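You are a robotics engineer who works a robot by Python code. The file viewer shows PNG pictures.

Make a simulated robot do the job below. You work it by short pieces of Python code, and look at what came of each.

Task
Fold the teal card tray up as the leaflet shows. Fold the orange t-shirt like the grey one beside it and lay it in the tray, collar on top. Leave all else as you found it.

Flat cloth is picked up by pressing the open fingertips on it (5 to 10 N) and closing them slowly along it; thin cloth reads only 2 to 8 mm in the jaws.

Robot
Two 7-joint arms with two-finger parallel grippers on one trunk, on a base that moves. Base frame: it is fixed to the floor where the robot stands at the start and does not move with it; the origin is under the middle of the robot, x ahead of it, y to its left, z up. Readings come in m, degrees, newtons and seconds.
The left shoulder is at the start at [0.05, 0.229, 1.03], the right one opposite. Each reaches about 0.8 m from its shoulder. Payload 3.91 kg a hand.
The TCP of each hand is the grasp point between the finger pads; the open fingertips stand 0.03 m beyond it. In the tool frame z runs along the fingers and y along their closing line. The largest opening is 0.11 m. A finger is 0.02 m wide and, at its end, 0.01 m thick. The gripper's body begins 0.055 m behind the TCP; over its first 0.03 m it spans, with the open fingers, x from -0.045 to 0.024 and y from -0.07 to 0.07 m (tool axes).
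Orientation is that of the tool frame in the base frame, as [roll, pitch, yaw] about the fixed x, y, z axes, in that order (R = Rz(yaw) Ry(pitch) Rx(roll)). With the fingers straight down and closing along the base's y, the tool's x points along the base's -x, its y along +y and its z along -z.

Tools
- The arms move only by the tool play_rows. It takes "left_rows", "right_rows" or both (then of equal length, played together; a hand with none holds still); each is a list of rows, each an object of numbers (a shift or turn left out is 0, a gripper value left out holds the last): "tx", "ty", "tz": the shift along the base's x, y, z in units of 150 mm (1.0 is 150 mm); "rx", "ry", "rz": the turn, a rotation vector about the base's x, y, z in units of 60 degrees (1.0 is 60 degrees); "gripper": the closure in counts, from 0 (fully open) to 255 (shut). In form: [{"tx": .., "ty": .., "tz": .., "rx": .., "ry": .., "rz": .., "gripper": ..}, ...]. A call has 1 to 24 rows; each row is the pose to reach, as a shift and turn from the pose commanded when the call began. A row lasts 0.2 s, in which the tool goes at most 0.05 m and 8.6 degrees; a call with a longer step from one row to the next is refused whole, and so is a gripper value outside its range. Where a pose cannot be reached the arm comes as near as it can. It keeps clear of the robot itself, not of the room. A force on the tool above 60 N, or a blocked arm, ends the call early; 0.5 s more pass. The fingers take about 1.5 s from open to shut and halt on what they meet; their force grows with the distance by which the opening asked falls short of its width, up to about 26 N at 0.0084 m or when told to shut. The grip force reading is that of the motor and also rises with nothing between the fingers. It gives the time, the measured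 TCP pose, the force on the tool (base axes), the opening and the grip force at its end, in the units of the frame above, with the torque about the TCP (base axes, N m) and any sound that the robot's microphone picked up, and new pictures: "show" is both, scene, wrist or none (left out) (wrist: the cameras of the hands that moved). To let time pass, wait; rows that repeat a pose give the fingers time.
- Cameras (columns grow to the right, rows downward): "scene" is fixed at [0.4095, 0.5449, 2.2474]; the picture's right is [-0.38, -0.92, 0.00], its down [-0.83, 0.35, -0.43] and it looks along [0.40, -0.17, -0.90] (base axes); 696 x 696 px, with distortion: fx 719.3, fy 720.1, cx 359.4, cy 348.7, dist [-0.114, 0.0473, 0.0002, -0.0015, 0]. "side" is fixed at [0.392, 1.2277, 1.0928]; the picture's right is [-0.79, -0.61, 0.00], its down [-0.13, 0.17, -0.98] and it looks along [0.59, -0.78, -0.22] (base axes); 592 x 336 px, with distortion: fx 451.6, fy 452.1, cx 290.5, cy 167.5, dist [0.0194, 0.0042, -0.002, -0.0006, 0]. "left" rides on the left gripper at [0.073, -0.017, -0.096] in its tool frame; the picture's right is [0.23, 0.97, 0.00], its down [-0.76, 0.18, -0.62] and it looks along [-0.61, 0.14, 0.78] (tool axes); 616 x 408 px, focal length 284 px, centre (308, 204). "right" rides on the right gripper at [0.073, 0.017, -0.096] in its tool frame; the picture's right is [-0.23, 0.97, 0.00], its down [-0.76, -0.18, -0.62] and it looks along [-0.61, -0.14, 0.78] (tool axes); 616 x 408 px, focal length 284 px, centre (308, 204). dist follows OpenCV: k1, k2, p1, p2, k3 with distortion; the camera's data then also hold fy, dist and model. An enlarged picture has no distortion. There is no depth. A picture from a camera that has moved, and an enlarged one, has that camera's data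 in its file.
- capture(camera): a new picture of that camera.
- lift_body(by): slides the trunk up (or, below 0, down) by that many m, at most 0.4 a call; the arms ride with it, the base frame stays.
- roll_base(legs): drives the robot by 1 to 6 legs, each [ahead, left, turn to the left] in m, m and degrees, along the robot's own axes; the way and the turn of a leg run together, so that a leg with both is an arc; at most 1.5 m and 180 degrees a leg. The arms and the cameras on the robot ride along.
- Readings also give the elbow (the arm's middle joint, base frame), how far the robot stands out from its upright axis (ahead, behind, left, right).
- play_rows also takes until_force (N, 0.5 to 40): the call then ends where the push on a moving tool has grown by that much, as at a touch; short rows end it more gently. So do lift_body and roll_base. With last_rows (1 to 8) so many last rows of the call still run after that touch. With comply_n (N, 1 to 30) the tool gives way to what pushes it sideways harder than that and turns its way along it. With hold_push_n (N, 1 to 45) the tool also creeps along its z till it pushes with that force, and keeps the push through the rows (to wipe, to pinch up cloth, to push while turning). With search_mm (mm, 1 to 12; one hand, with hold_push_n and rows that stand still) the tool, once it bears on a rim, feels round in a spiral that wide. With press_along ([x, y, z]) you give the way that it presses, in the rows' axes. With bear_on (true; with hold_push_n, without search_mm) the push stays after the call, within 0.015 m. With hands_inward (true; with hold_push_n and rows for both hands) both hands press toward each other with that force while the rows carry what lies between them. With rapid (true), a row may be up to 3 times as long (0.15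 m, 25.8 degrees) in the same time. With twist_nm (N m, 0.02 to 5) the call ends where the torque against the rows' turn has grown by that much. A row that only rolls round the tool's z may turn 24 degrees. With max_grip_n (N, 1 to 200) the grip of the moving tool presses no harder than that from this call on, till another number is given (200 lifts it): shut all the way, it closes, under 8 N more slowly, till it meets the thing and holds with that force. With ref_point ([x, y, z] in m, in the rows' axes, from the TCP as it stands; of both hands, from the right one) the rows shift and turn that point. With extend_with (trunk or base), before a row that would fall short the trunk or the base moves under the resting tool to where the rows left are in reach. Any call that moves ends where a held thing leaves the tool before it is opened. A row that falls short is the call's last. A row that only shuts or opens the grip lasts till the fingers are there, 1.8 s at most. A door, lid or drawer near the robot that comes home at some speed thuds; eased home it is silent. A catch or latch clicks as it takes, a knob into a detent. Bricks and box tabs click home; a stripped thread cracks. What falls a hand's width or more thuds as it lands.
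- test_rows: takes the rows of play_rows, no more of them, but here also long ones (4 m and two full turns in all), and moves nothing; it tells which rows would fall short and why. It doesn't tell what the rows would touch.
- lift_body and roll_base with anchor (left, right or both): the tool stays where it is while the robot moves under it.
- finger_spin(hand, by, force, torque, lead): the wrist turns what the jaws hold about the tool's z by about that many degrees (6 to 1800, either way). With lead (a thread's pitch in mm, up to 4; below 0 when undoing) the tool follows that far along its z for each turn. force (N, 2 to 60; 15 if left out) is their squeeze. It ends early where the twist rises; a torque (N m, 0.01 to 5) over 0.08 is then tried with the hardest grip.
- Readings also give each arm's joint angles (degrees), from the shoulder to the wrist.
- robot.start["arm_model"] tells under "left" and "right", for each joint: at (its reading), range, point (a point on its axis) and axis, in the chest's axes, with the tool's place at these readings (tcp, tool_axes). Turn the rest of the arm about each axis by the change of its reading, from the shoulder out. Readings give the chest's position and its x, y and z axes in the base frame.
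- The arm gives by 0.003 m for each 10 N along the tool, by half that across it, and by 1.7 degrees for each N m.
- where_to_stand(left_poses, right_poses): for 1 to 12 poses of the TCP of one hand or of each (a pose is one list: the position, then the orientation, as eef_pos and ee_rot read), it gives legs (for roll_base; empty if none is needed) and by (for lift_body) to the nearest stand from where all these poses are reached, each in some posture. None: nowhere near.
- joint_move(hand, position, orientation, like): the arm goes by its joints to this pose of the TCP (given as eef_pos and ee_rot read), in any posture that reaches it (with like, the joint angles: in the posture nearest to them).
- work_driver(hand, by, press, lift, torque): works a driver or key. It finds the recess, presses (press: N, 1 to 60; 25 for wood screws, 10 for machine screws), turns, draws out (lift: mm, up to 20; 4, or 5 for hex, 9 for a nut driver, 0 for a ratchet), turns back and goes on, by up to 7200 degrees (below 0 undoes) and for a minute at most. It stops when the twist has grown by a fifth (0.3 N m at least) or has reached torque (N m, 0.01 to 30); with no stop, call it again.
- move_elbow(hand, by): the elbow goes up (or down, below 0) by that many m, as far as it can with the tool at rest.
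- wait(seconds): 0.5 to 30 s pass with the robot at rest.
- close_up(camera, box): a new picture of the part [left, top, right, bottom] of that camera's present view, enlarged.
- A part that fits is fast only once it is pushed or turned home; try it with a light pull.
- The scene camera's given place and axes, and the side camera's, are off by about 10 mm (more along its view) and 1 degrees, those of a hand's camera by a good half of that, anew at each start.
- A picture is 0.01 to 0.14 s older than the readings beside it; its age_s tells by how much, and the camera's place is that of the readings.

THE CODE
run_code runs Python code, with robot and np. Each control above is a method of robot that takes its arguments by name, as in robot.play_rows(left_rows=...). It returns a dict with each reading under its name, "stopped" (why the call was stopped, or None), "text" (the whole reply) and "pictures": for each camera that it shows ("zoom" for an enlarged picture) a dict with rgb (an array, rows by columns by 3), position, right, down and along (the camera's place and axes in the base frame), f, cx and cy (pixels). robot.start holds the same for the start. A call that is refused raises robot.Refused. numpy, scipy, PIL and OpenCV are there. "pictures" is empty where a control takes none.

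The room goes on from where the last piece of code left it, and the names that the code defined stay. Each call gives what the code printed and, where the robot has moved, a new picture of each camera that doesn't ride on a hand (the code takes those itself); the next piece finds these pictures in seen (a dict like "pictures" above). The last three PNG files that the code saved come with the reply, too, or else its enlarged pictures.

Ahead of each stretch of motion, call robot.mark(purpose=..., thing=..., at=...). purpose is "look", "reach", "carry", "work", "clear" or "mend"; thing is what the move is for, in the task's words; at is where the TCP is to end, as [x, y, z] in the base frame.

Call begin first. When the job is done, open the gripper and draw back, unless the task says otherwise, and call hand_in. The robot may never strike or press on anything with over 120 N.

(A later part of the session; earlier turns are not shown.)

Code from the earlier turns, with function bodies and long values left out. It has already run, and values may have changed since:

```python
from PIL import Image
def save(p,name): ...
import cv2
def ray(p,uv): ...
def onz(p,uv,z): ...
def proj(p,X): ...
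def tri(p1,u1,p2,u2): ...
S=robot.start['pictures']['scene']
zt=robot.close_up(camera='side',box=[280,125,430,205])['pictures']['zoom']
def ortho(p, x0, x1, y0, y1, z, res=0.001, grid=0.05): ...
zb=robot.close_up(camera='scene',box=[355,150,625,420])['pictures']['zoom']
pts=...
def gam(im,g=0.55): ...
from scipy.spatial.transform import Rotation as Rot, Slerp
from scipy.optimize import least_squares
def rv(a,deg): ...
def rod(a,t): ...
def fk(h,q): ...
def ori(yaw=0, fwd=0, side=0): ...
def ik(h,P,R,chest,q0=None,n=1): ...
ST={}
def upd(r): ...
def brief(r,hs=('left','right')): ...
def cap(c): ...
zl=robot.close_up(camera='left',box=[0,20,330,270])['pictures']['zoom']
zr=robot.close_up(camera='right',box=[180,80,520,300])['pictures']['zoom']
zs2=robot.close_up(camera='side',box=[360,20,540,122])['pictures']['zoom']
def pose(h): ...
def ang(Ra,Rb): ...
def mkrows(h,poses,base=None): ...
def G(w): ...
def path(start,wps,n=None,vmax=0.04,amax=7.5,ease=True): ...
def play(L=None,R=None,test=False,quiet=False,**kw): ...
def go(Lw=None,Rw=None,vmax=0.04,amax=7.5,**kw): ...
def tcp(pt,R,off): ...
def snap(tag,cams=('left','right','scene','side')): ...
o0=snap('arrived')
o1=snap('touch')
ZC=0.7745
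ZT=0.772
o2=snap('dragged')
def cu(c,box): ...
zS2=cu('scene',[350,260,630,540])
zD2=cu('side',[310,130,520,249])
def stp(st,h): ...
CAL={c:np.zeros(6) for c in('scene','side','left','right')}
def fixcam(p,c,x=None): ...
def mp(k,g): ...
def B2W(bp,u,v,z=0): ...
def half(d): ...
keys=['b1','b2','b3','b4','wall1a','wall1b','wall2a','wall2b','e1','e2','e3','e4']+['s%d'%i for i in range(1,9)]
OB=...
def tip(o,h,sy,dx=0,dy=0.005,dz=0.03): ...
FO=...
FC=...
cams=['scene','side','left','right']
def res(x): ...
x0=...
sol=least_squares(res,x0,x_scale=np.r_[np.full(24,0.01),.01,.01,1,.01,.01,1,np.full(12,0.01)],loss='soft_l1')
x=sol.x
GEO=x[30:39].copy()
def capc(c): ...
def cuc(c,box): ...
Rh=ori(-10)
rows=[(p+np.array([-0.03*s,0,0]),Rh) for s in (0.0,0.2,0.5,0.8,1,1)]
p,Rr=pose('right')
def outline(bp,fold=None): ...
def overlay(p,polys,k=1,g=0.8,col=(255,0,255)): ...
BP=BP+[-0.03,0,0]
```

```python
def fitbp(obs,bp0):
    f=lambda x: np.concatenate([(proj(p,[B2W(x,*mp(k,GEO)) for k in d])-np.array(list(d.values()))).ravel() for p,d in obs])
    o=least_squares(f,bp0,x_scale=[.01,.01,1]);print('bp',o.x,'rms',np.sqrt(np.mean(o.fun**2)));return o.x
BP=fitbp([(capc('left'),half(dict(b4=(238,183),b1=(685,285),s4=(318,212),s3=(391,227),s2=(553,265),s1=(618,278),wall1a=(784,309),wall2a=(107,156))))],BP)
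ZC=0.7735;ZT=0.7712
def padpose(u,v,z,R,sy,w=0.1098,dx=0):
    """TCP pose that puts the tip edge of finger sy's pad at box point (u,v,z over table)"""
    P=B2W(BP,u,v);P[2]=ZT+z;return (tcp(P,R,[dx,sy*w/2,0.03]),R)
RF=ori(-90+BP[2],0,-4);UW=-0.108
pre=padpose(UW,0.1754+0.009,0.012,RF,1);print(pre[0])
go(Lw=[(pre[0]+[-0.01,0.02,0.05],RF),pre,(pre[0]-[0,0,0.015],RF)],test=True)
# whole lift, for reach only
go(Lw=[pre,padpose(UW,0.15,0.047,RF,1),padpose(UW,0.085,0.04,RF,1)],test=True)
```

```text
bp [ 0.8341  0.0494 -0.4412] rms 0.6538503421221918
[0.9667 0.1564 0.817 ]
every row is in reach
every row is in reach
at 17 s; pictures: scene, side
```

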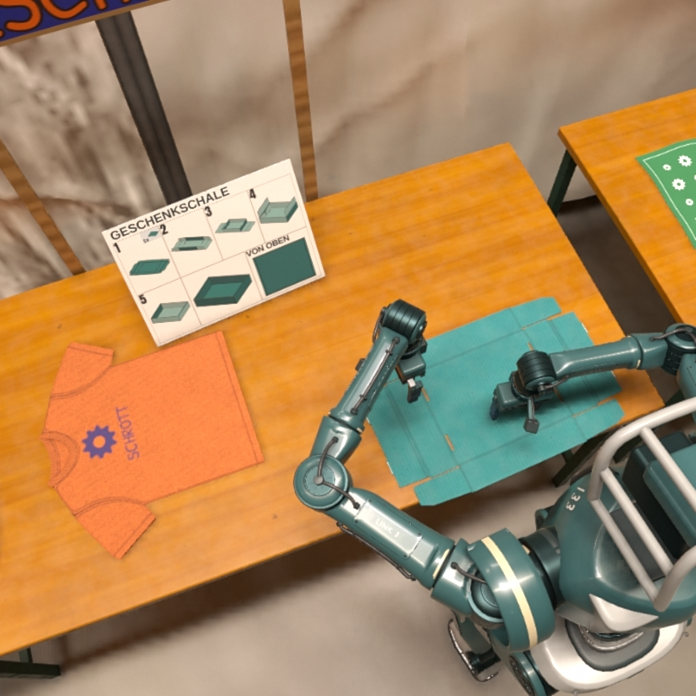

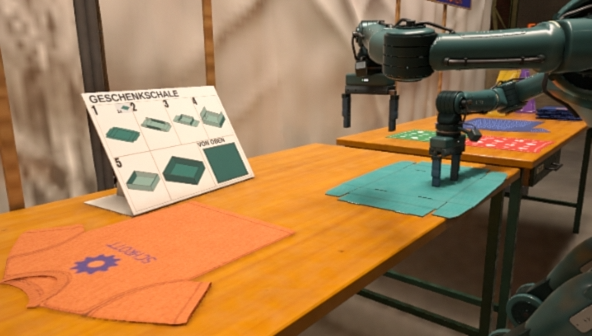

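```python
robot.mark(purpose='reach',thing='teal card tray (far long wall)',at=[0.967,0.156,0.805])
pre=padpose(UW,0.1754+0.009,0.008,RF,1)
go(Lw=[(pre[0]+[-0.01,0.02,0.05],RF),pre])
p,_=pose('left')
r=play(L=[(p-[0,0,0.004*i],RF) for i in range(1,5)],until_force=2)
def padpt(h,sy):
    p,R=pose(h);return p+R@np.array([0,sy*ST[h+'_grip_width']/2,0.03])
def W2B(P):
    t=np.radians(BP[2]);d=np.array(P)-[BP[0],BP[1],ZT];return np.array([d[0]*np.sin(t)-d[1]*np.cos(t),d[0]*np.cos(t)+d[1]*np.sin(t),d[2]])
print(W2B(padpt('left',1)),ST['right_force'])
def views(fold=None,box=(300,110,530,240),h='left',ov=True):
    d=cuc('side',box);Image.fromarray(overlay(d,outline(BP,fold) if ov else [],2)).save('a.png')
    Image.fromarray(overlay(capc(h),outline(BP,fold) if ov else [],2)).save('b.png')
views()
```

```text
t 18.6 stopped: None
  left [0.9653, 0.1565, 0.8122] [-175.8, -0.1, 89.8] F [-0.3, -0.2, -0.5] T [0.05, 0.0, -0.01] w 0.1098 0.0 q [74.9, 9.4, -84.3, 51.5, 79.1, -86.6, -48.3]
  > left joints allow a turn about the tool's z of: [120.0, -220.0]
t 20.0 stopped: stopped in row 4 (left hand): the force on the tool changed by as much as was asked; the commanded pose now lies on the row's line, as far along as the tool got
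  left [0.9661, 0.1572, 0.8027] [-176.5, -0.1, 89.3] F [0.6, -1.1, 1.0] T [0.02, -0.07, -0.04] w 0.1098 0.0 q [74.8, 9.7, -86.4, 51.7, 79.9, -84.2, -48.5]
  > left joints allow a turn about the tool's z of: [120.0, -220.0]
  > stopped in row 4 (left hand): the force on the tool changed by as much as was asked; the commanded pose now lies on the row's line, as far along as the tool got
[-0.1086  0.1841 -0.0018] [-0.3, -2.4, 19.5]
at 20 s; pictures: scene, side, a.png, b.png
```

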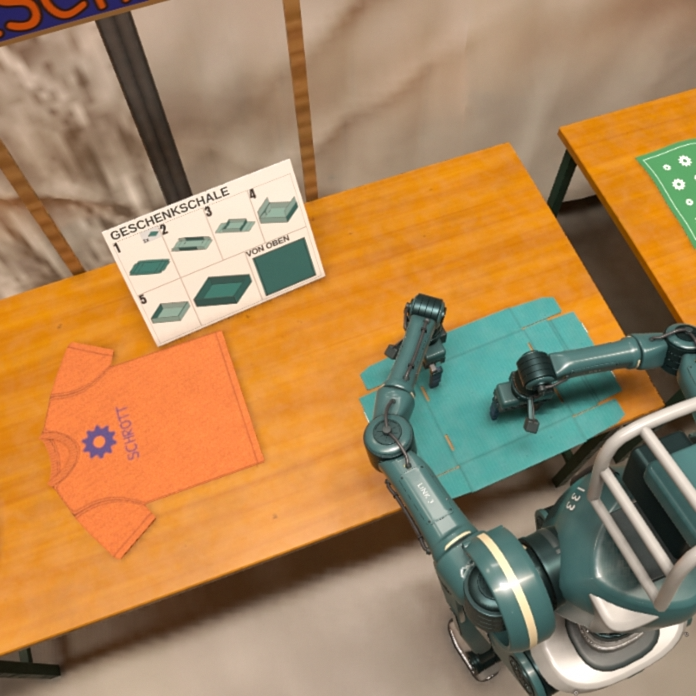

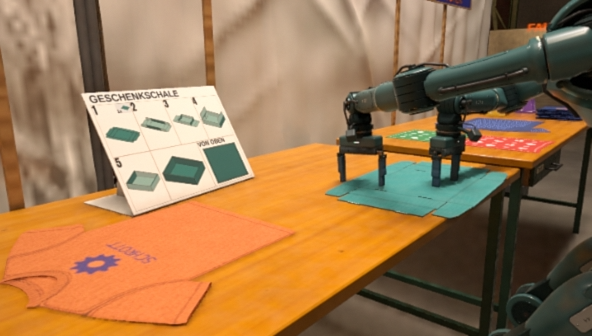

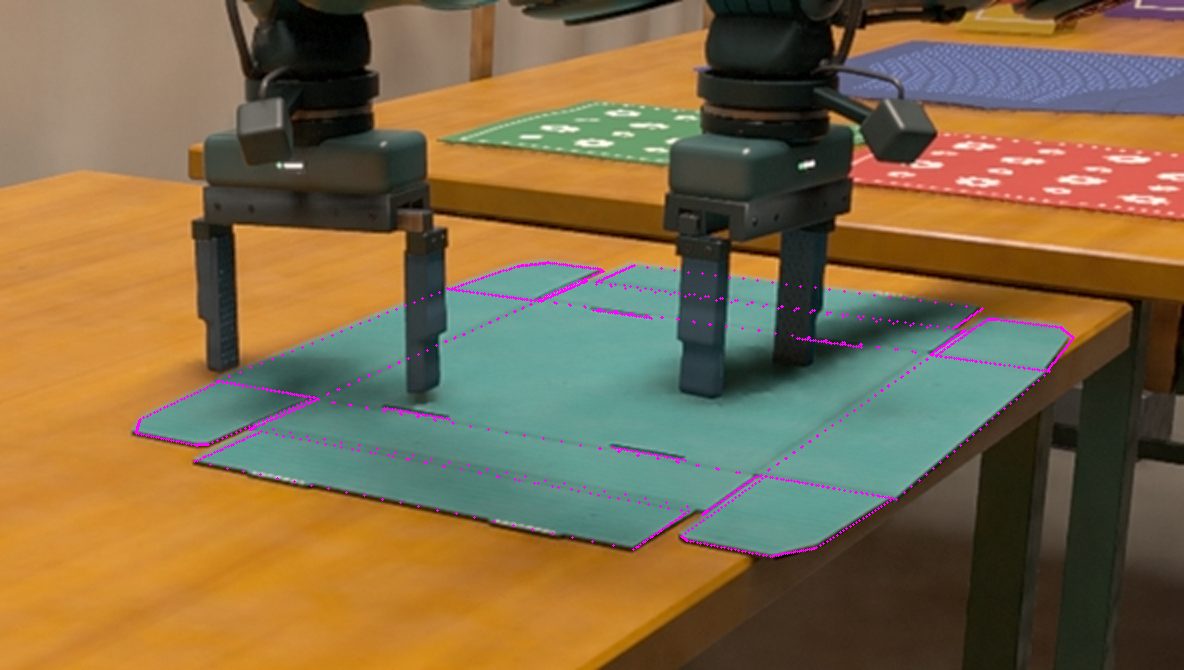

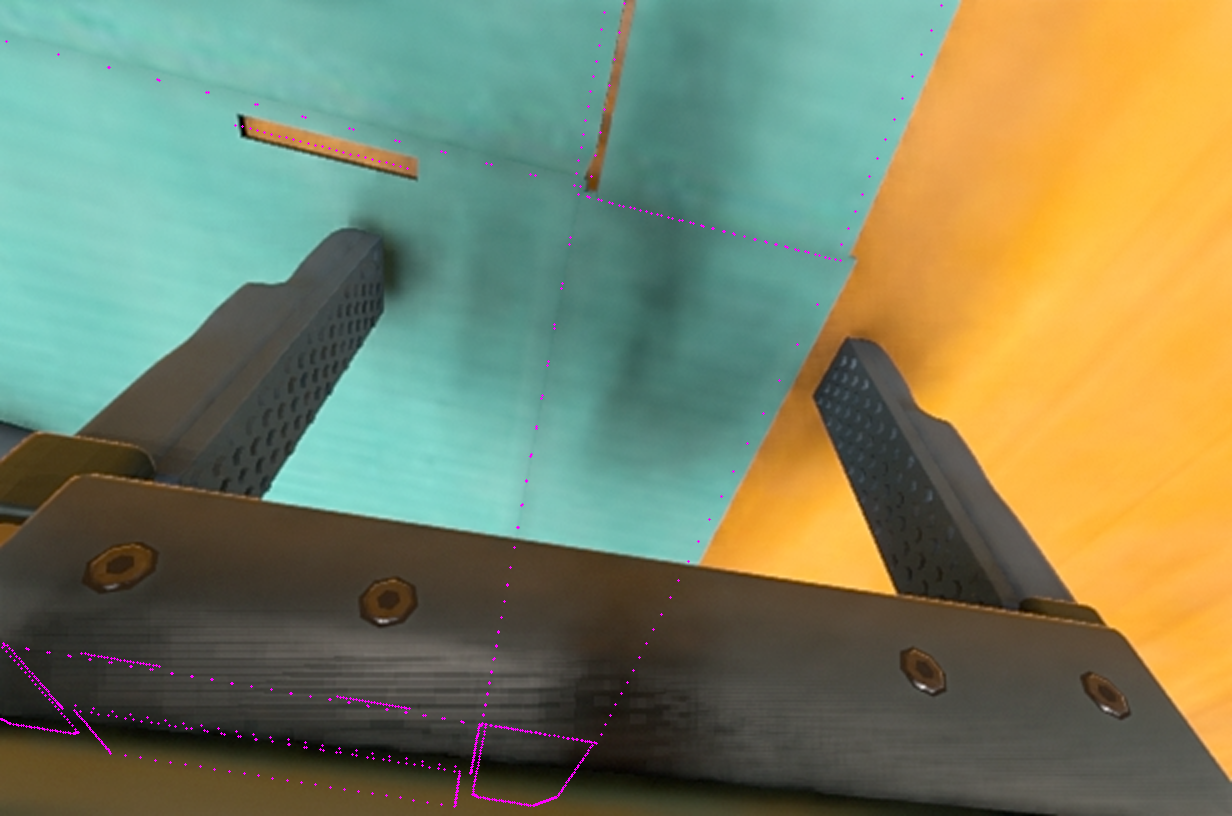

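```python
ZT=0.7695;ZC=0.772
robot.mark(purpose='work',thing='teal card tray (fold far long wall up)',at=[0.90,0.157,0.85])
p,Rr=pose('left');vd=B2W(BP,0,1)-B2W(BP,0,0);ud=B2W(BP,1,0)-B2W(BP,0,0)
r=play(L=[(p-vd*0.003*i,Rr) for i in range(1,7)],until_force=4.5)
print(W2B(padpt('left',1)),ST['right_force'],ST['right_eef_pos'])
views()
```

```text
t 21.4 stopped: stopped in row 5 (left hand): the force on the tool changed by as much as was asked; the commanded pose now lies on the row's line, as far along as the tool got
  left [0.9578, 0.157, 0.8037] [-176.5, -0.1, 89.4] F [0.8, 0.0, 0.8] T [-0.02, -0.09, 0.03] w 0.1098 0.0 q [74.5, 11.0, -86.2, 54.8, 79.5, -84.5, -46.8]
  > left joints allow a turn about the tool's z of: [120.0, -220.0]
  > stopped in row 5 (left hand): the force on the tool changed by as much as was asked; the commanded pose now lies on the row's line, as far along as the tool got
[-0.1084  0.1758  0.0009] [-1.5, -2.4, 18.9] [0.7811, 0.0231, 0.8041]
at 21 s; pictures: scene, side, a.png, b.png
```

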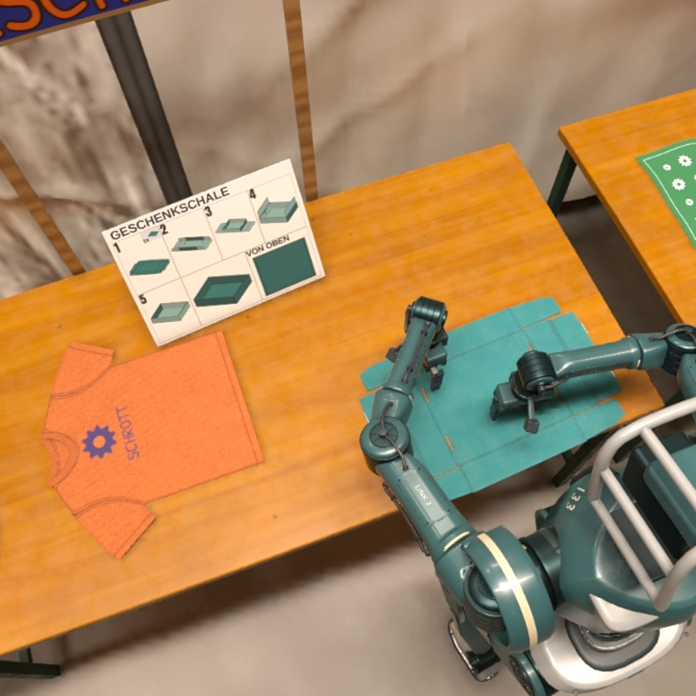

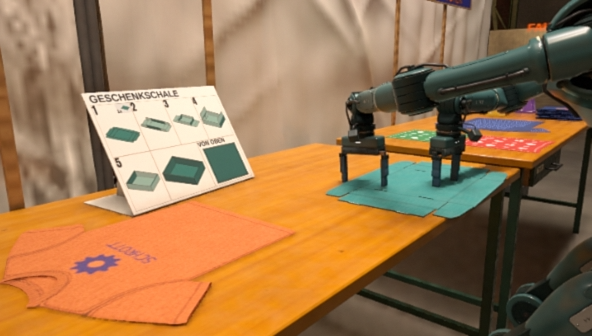

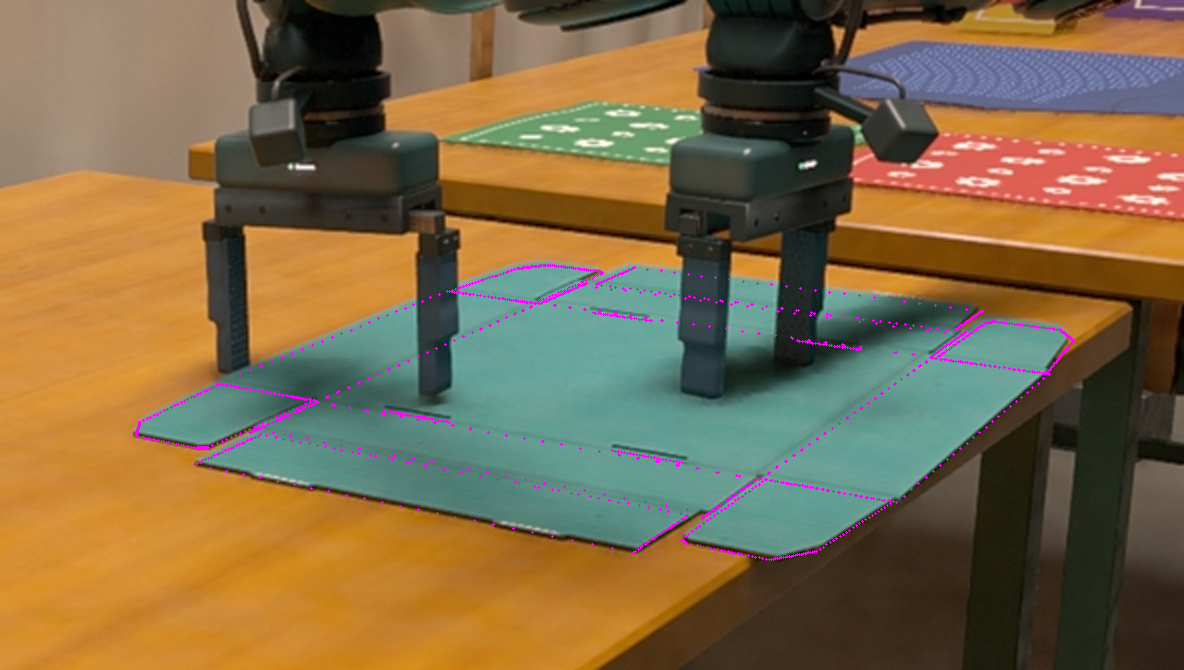

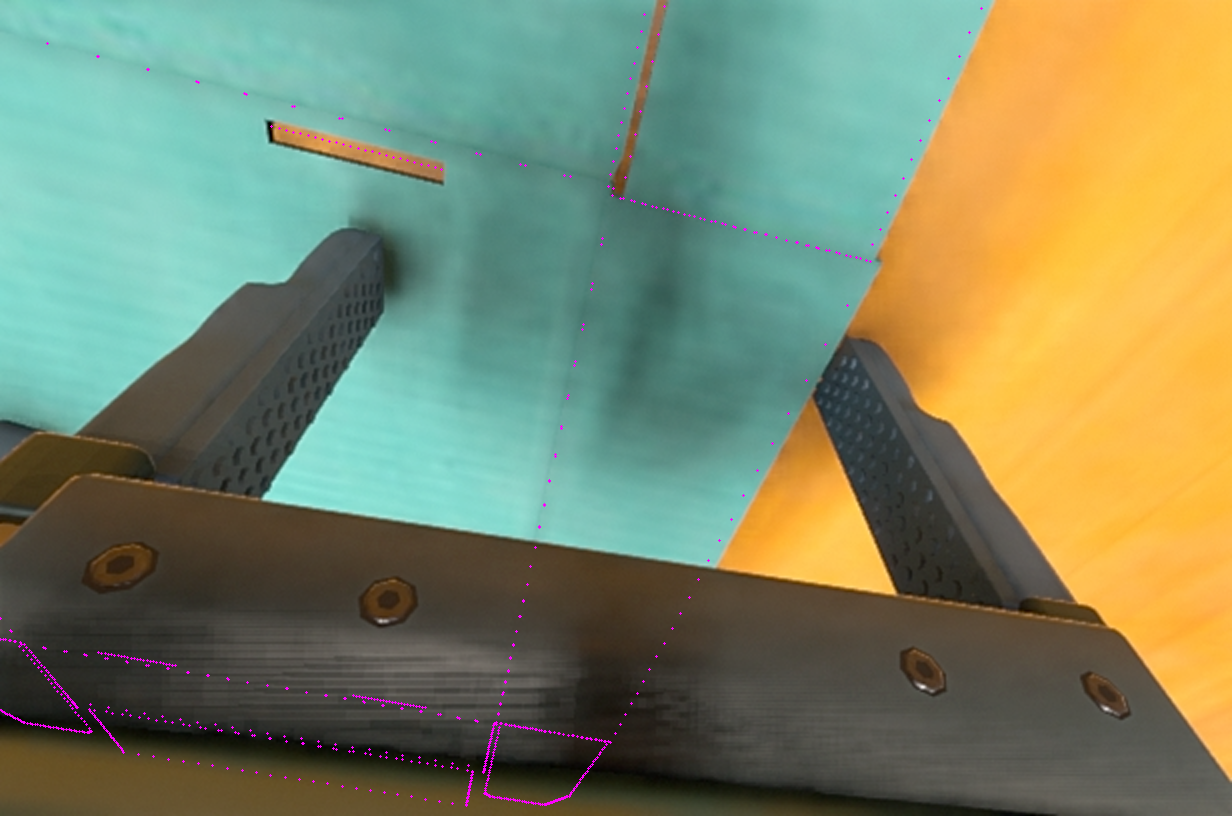

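```python
p,Rr=pose('left');PF0=p.copy();RF0=Rr.copy();Z=np.array([0,0,1.])
def arc(th,pre=0.003,L=0.0605):
    r=L-pre;t=np.radians(th);return L-r*np.cos(t),r*np.sin(t)
rows=[]
for th,pr in[(0,0.0015),(0,0.003),(2,0.003),(5,0.003),(9,0.003),(14,0.003),(19,0.003),(25,0.003),(25,0.003),(25,0.003)]:
    a,b=arc(th,pr);rows.append((p-vd*a+Z*b,Rr))
r=play(L=rows)
print(W2B(padpt('left',1)),ST['right_force'],ST['right_eef_pos'])
views(dict(F=25))
```

```text
t 24.2 stopped: None
  left [0.9516, 0.1575, 0.8269] [-176.5, 0.0, 89.3] F [-0.4, 0.2, -0.1] T [0.0, -0.03, 0.0] w 0.1098 0.0 q [76.0, 13.3, -85.1, 60.2, 80.1, -87.2, -44.0]
  > left joints allow a turn about the tool's z of: [120.0, -220.0]
[-0.1087  0.1696  0.0241] [-2.0, -2.0, 18.9] [0.7808, 0.0234, 0.8041]
at 24 s; pictures: scene, side, a.png, b.png
```

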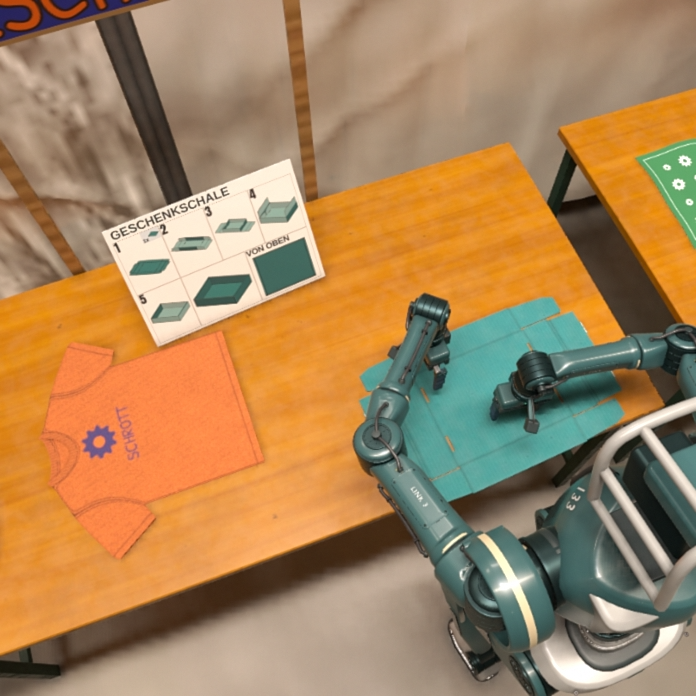

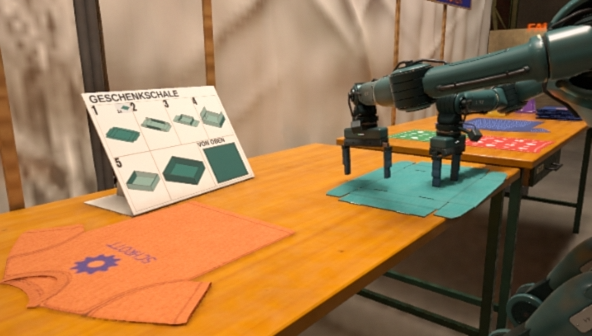

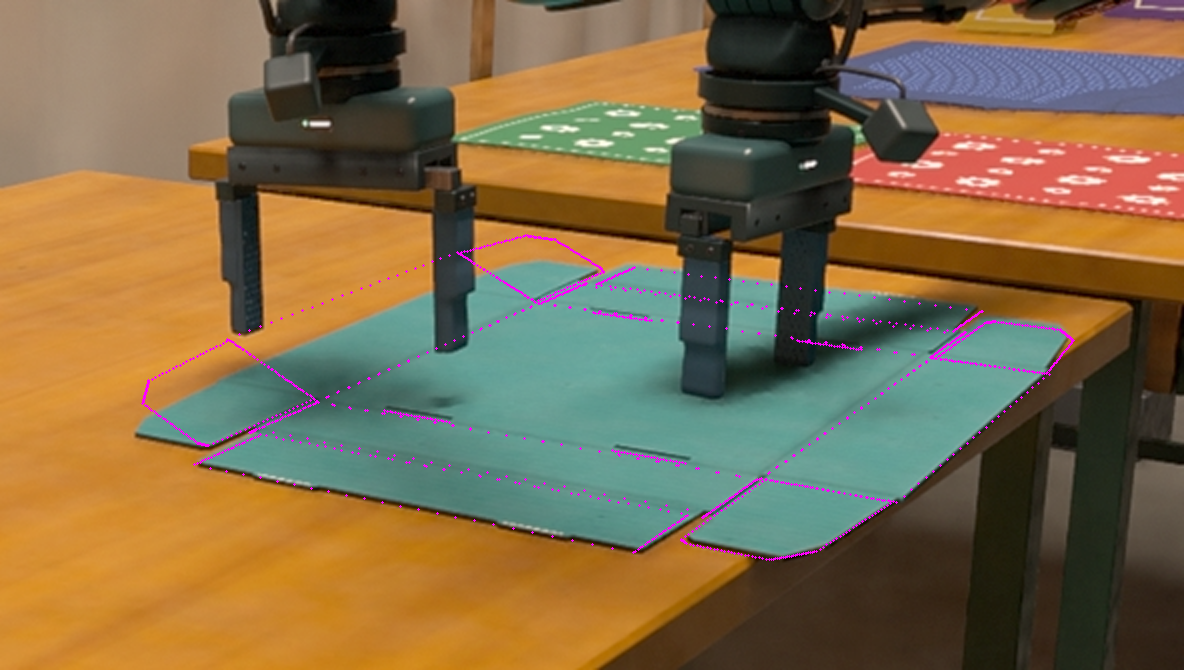

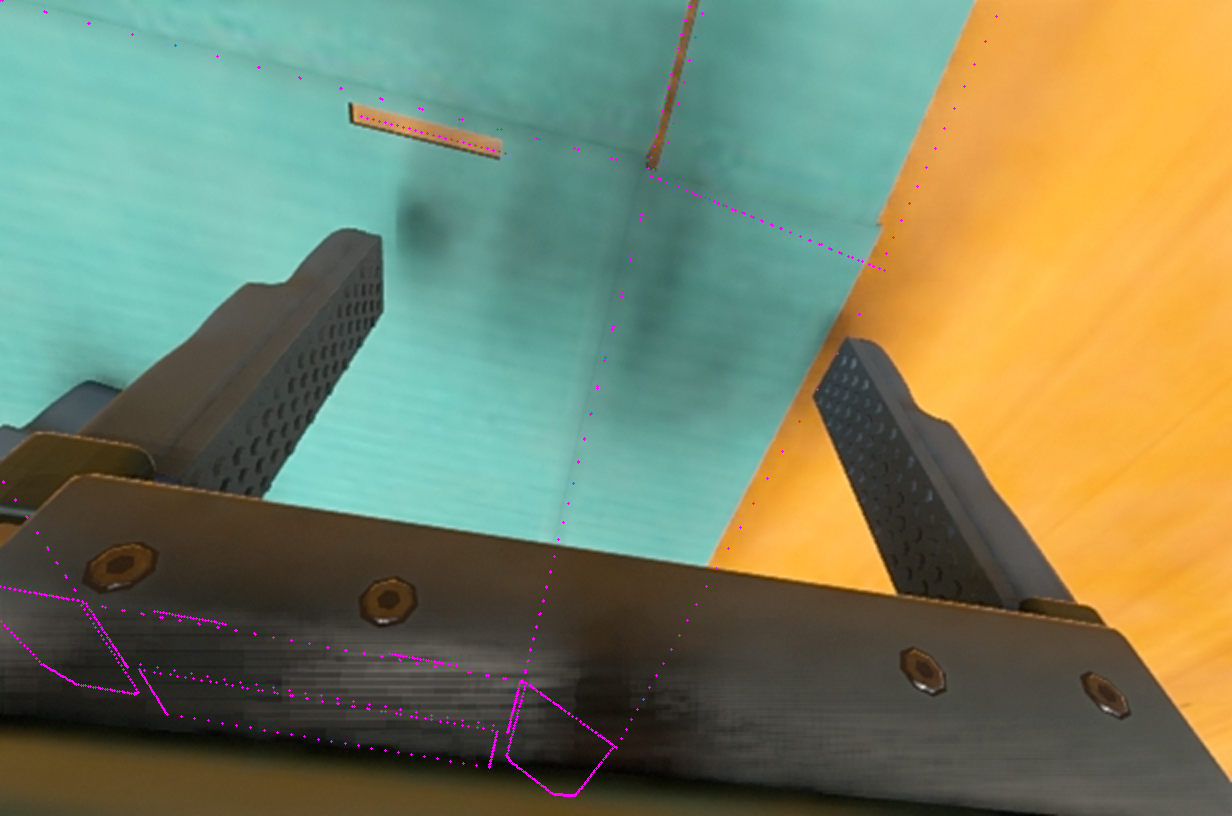

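```python
BP=BP+[-0.001,0,0]
robot.mark(purpose='mend',thing='teal card tray (far long wall, take its edge again)',at=[0.96,0.125,0.802])
RF=ori(-90+BP[2],0,-2.8);UW=-0.075
pre=padpose(UW,0.182,0.005,RF,1)
go(Lw=[padpose(-0.09,0.181,0.018,RF,1),pre],vmax=0.015,quiet=True)
p,Rr=pose('left')
r=play(L=[(p-[0,0,0.003*i],Rr) for i in range(1,5)],until_force=3)
print(W2B(padpt('left',1)),W2B(padpt('left',-1)))
p,Rr=pose('left')
r=play(L=[(p-Z*0.0008-vd*0.002,Rr)]+[(p-Z*0.0008-vd*0.004,Rr)]*6,hold_push_n=8,press_along=list(-vd))
print(W2B(padpt('left',1)),ST['right_force'],ST['right_eef_pos'])
Image.fromarray(overlay(cuc('side',(325,150,385,195)),[],2)).save('a.png')
Image.fromarray(overlay(cuc('left',(340,120,500,230)),[],2)).save('b.png')
```

```text
t 26.6 stopped: stopped in row 3 (left hand): the force on the tool changed by as much as was asked; the commanded pose now lies on the row's line, as far along as the tool got
  left [0.9618, 0.1236, 0.8037] [-177.0, 0.2, 89.8] F [0.6, 0.1, 0.3] T [0.04, -0.07, 0.03] w 0.1098 0.0 q [74.2, 5.0, -85.3, 49.2, 78.2, -84.3, -46.1]
  > left joints allow a turn about the tool's z of: [120.0, -220.0]
  > stopped in row 3 (left hand): the force on the tool changed by as much as was asked; the commanded pose now lies on the row's line, as far along as the tool got
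[-0.0753  0.1814  0.0014] [-0.0748  0.0717  0.0071]
t 28.2 stopped: None
  left [0.9562, 0.1233, 0.8031] [-177.6, 0.3, 89.8] F [7.5, -0.6, 0.3] T [0.0, -0.24, 0.02] w 0.1098 0.3 q [73.8, 6.8, -85.3, 53.1, 77.6, -84.2, -43.8]
  > left joints allow a turn about the tool's z of: [120.0, -220.0]
[-0.0749  0.1761  0.0013] [-3.6, -2.6, 19.6] [0.7806, 0.0235, 0.804]
at 28 s; pictures: scene, side, a.png, b.png
```

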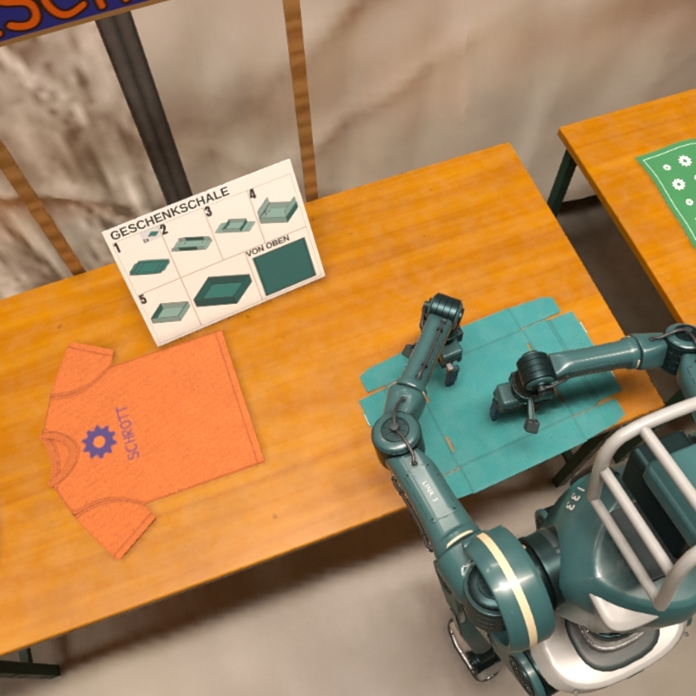

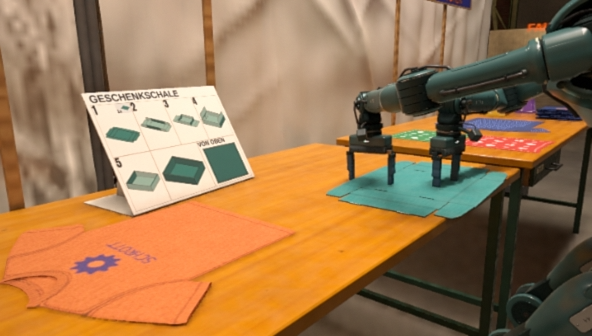

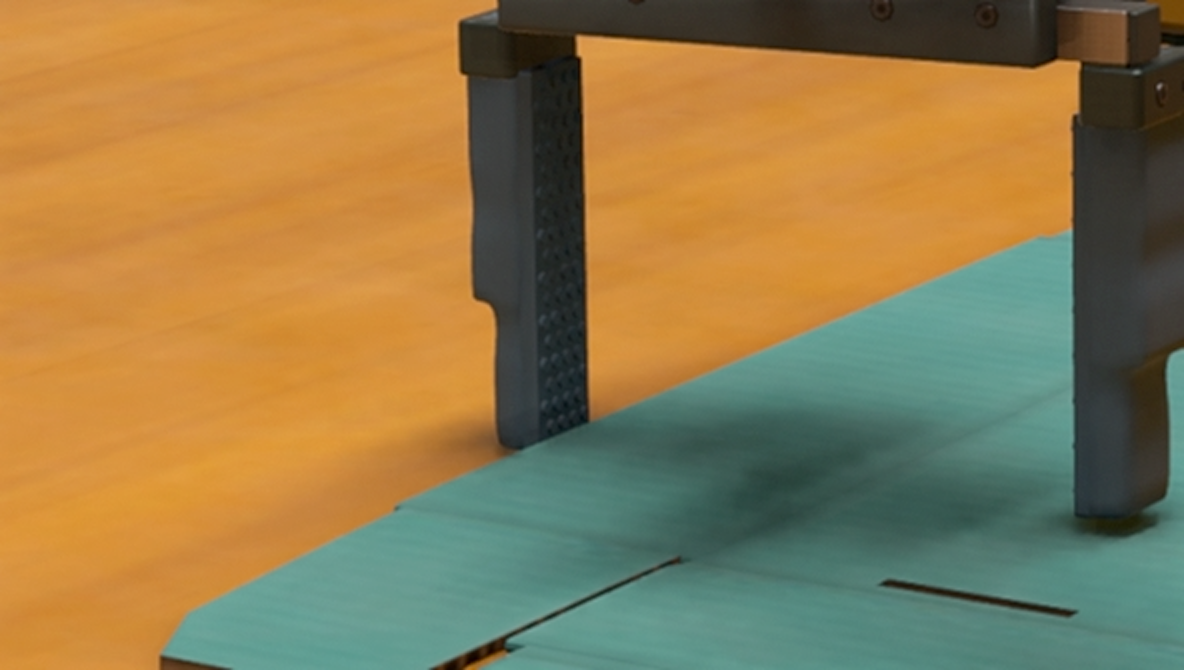

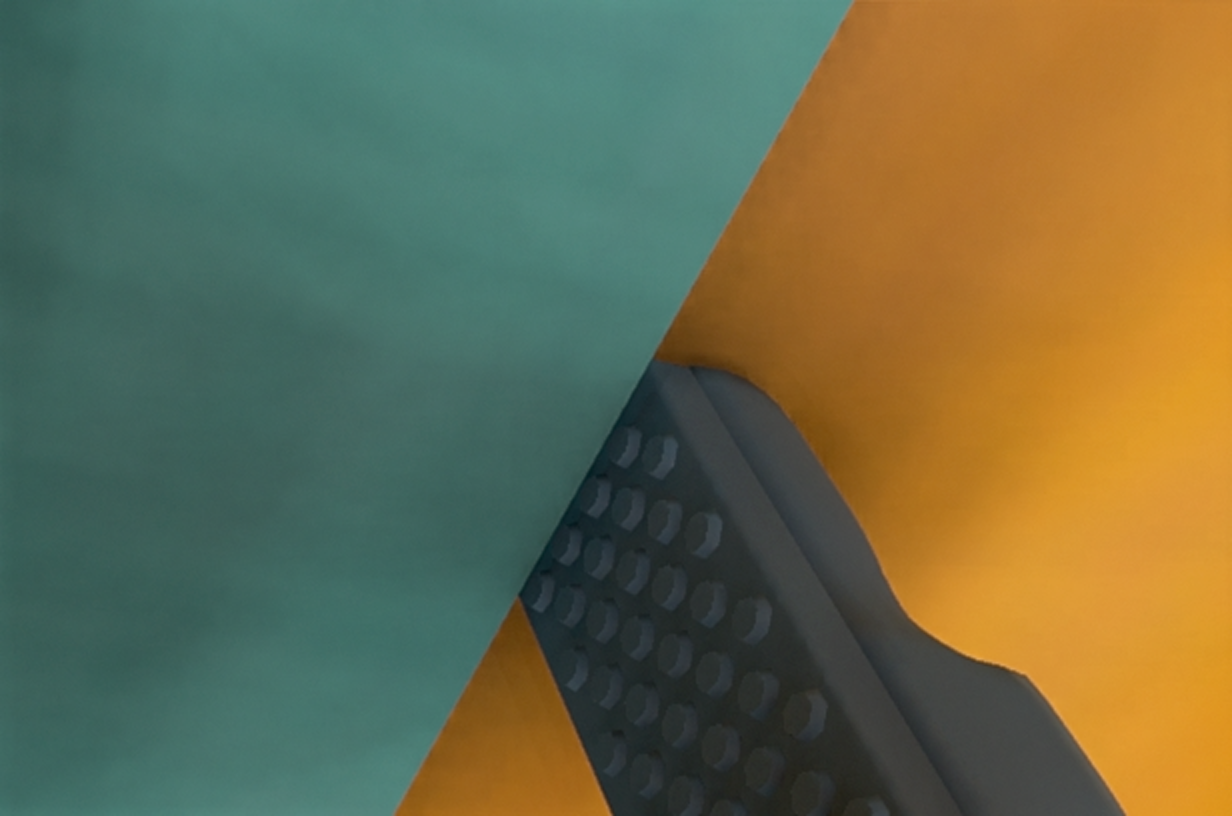

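```python
robot.mark(purpose='work',thing='teal card tray (fold far long wall up)',at=[0.90,0.125,0.85])
p,Rr=pose('left')
rows=[]
for th in[0.5,1.5,3,5,7,10,13,16,19,22,22,22]:
    a,b=arc(th,0);rows.append((p-vd*a+Z*b,Rr))
r=play(L=rows,hold_push_n=8,press_along=list(-vd))
print(W2B(padpt('left',1)),ST['right_force'],ST['right_eef_pos'])
views(dict(F=22))
```

```text
t 30.9 stopped: None
  left [0.944, 0.1234, 0.8251] [-176.9, 0.3, 89.8] F [0.1, -0.3, -0.2] T [0.0, 0.01, -0.03] w 0.1098 0.0 q [75.1, 9.2, -84.2, 59.2, 78.3, -87.2, -40.6]
  > left joints allow a turn about the tool's z of: [130.0, -220.0]
[-0.0749  0.1635  0.0227] [-2.3, 0.8, 19.7] [0.7793, 0.0236, 0.8031]
at 31 s; pictures: scene, side, a.png, b.png
```

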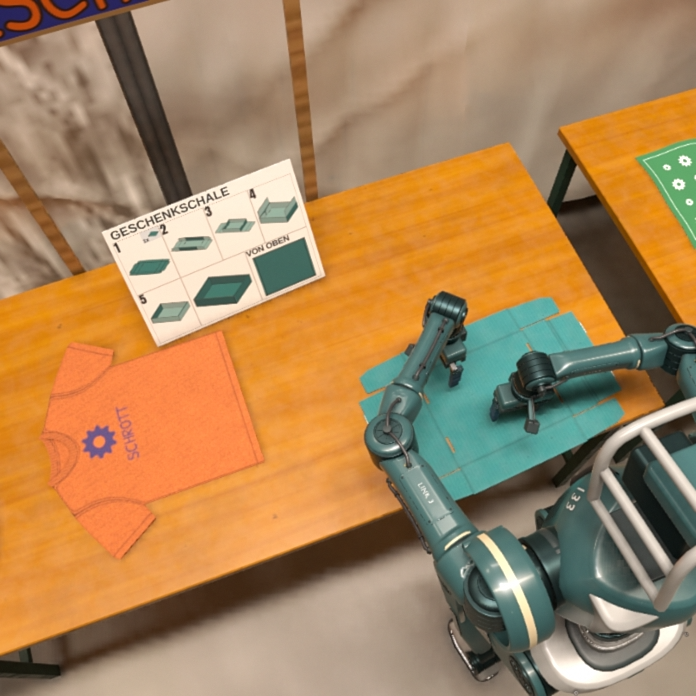

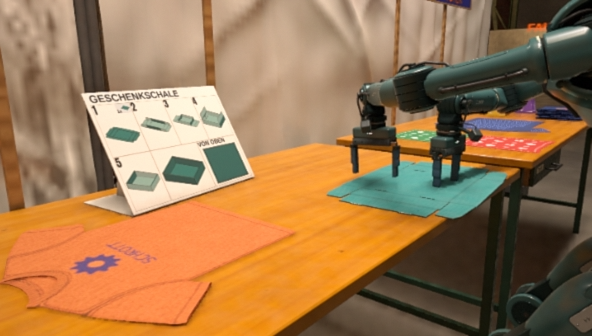

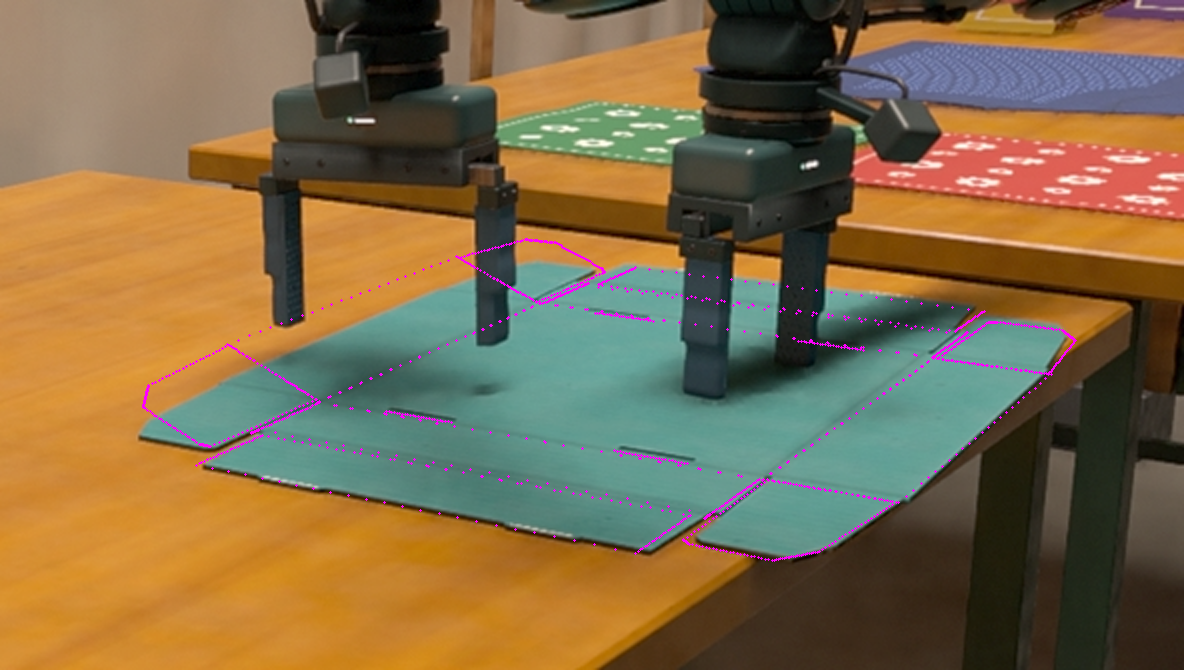

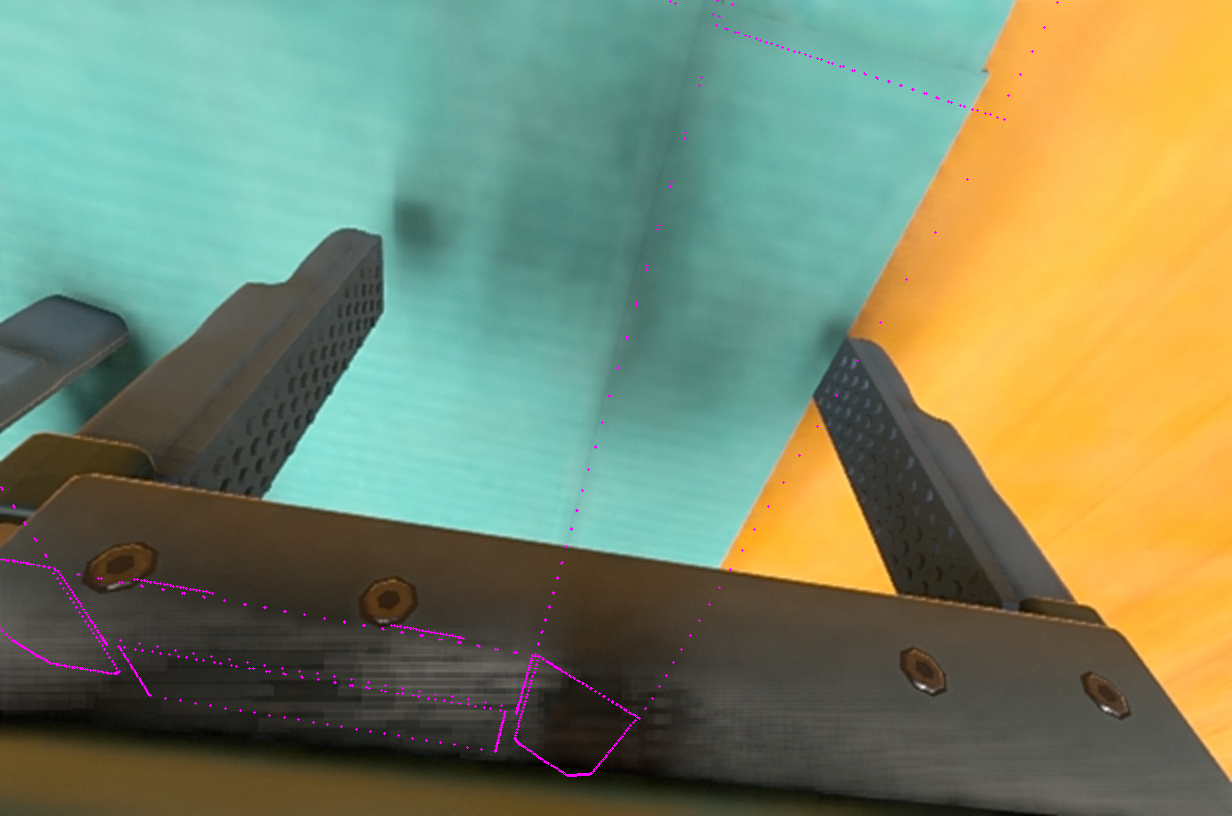

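```python
a=cuc('side',(320,175,380,209));b=cuc('side',(385,145,445,179))
Image.fromarray(np.vstack([overlay(a,[],2),overlay(b,[],2)])).save('a.png')
Image.fromarray(overlay(cuc('scene',[350,260,630,540]),outline(BP),1.5)).save('b.png')
```

```text
at 31 s; pictures: a.png, b.png
```

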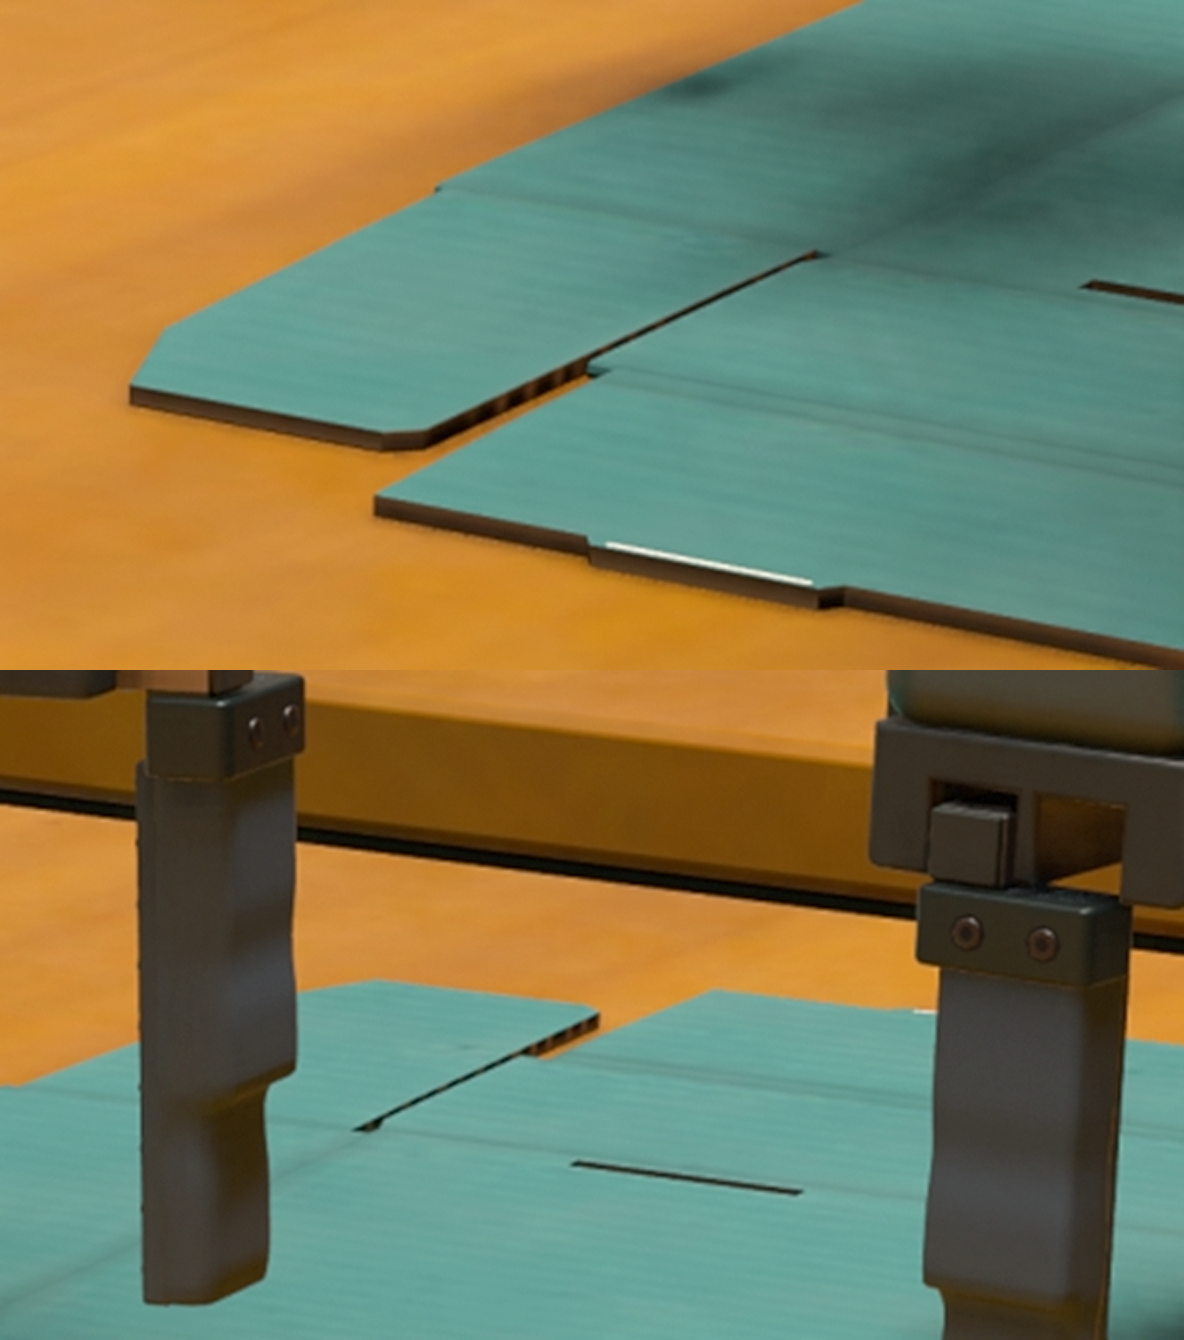

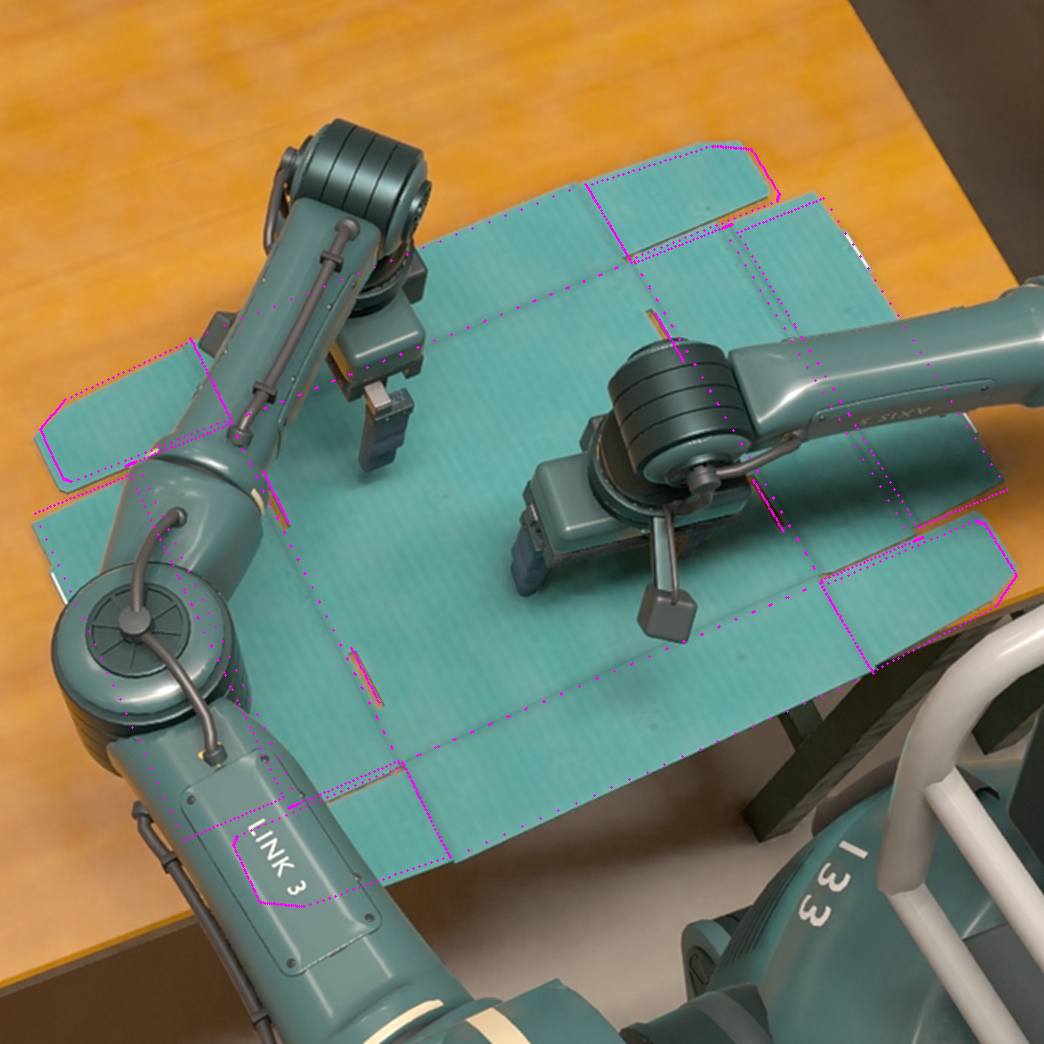

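```python
def sc(d,k): return {a:((v[0]+.5)/k-.5,(v[1]+.5)/k-.5) for a,v in d.items()}
BP=fitbp([(cuc('scene',[350,260,630,540]),sc(dict(b4=(402,763),b3=(822,577),b2=(626,259),wall2a=(455,861),e1=(33,526),e3=(816,193),e4=(1003,482),s3=(351,651),s4=(381,705)),1.5))],BP)
HB=0.1152;HW=0.0605
def wallpose(th,phi,s,u,sv,yaw,sy,w=0.1098,r=None,extra=0.0):
    """long wall sv(-1 near,+1 far) at angle th; pad tilted phi; edge contact s up the pad, or tip on the face at radius r"""
    R=ori(yaw,0,-sy*phi);t=np.radians(th);f=np.radians(phi)
    if r is None:
        o=HW*np.cos(t)+0.002*np.sin(t)-s*np.sin(f)-extra;z=0.002+HW*np.sin(t)-0.002*np.cos(t)-s*np.cos(f)
    else:
        o=r*np.cos(t)+0.002*np.sin(t);z=0.002+r*np.sin(t)-0.002*np.cos(t)
    return padpose(u,sv*(HB+o),z,R,sy,w)
yw=-90+BP[2];UW=-0.112
n0=wallpose(0,25,0.014,UW,-1,yw,-1,extra=-0.007);print(n0[0])
appr=[((np.array([0.90,0.175,0.86])),ori(yw,0,2)),(np.array([0.76,0.18,0.865]),ori(yw,0,17)),(n0[0]+[-0.004,0.004,0.03],n0[1]),n0]
go(Lw=appr,test=True)
seq=[wallpose(th,25,0.014,UW,-1,yw,-1,extra=0.001) for th in(0,10,20,35)]+[wallpose(55,20,0.018,UW,-1,yw,-1),wallpose(80,15,0,UW,-1,yw,-1,r=0.042),wallpose(120,15,0,UW,-1,yw,-1,r=0.042)]
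print(robot.test_rows(left_rows=mkrows('left',appr+seq))['text'])
```

```text
bp [0.8332 0.0508 0.6682] rms 0.9168175640184215
[0.6922 0.1611 0.8072]
every row is in reach
every row is in reach
at 31 s; pictures: scene, side, 083_zoom.png
```

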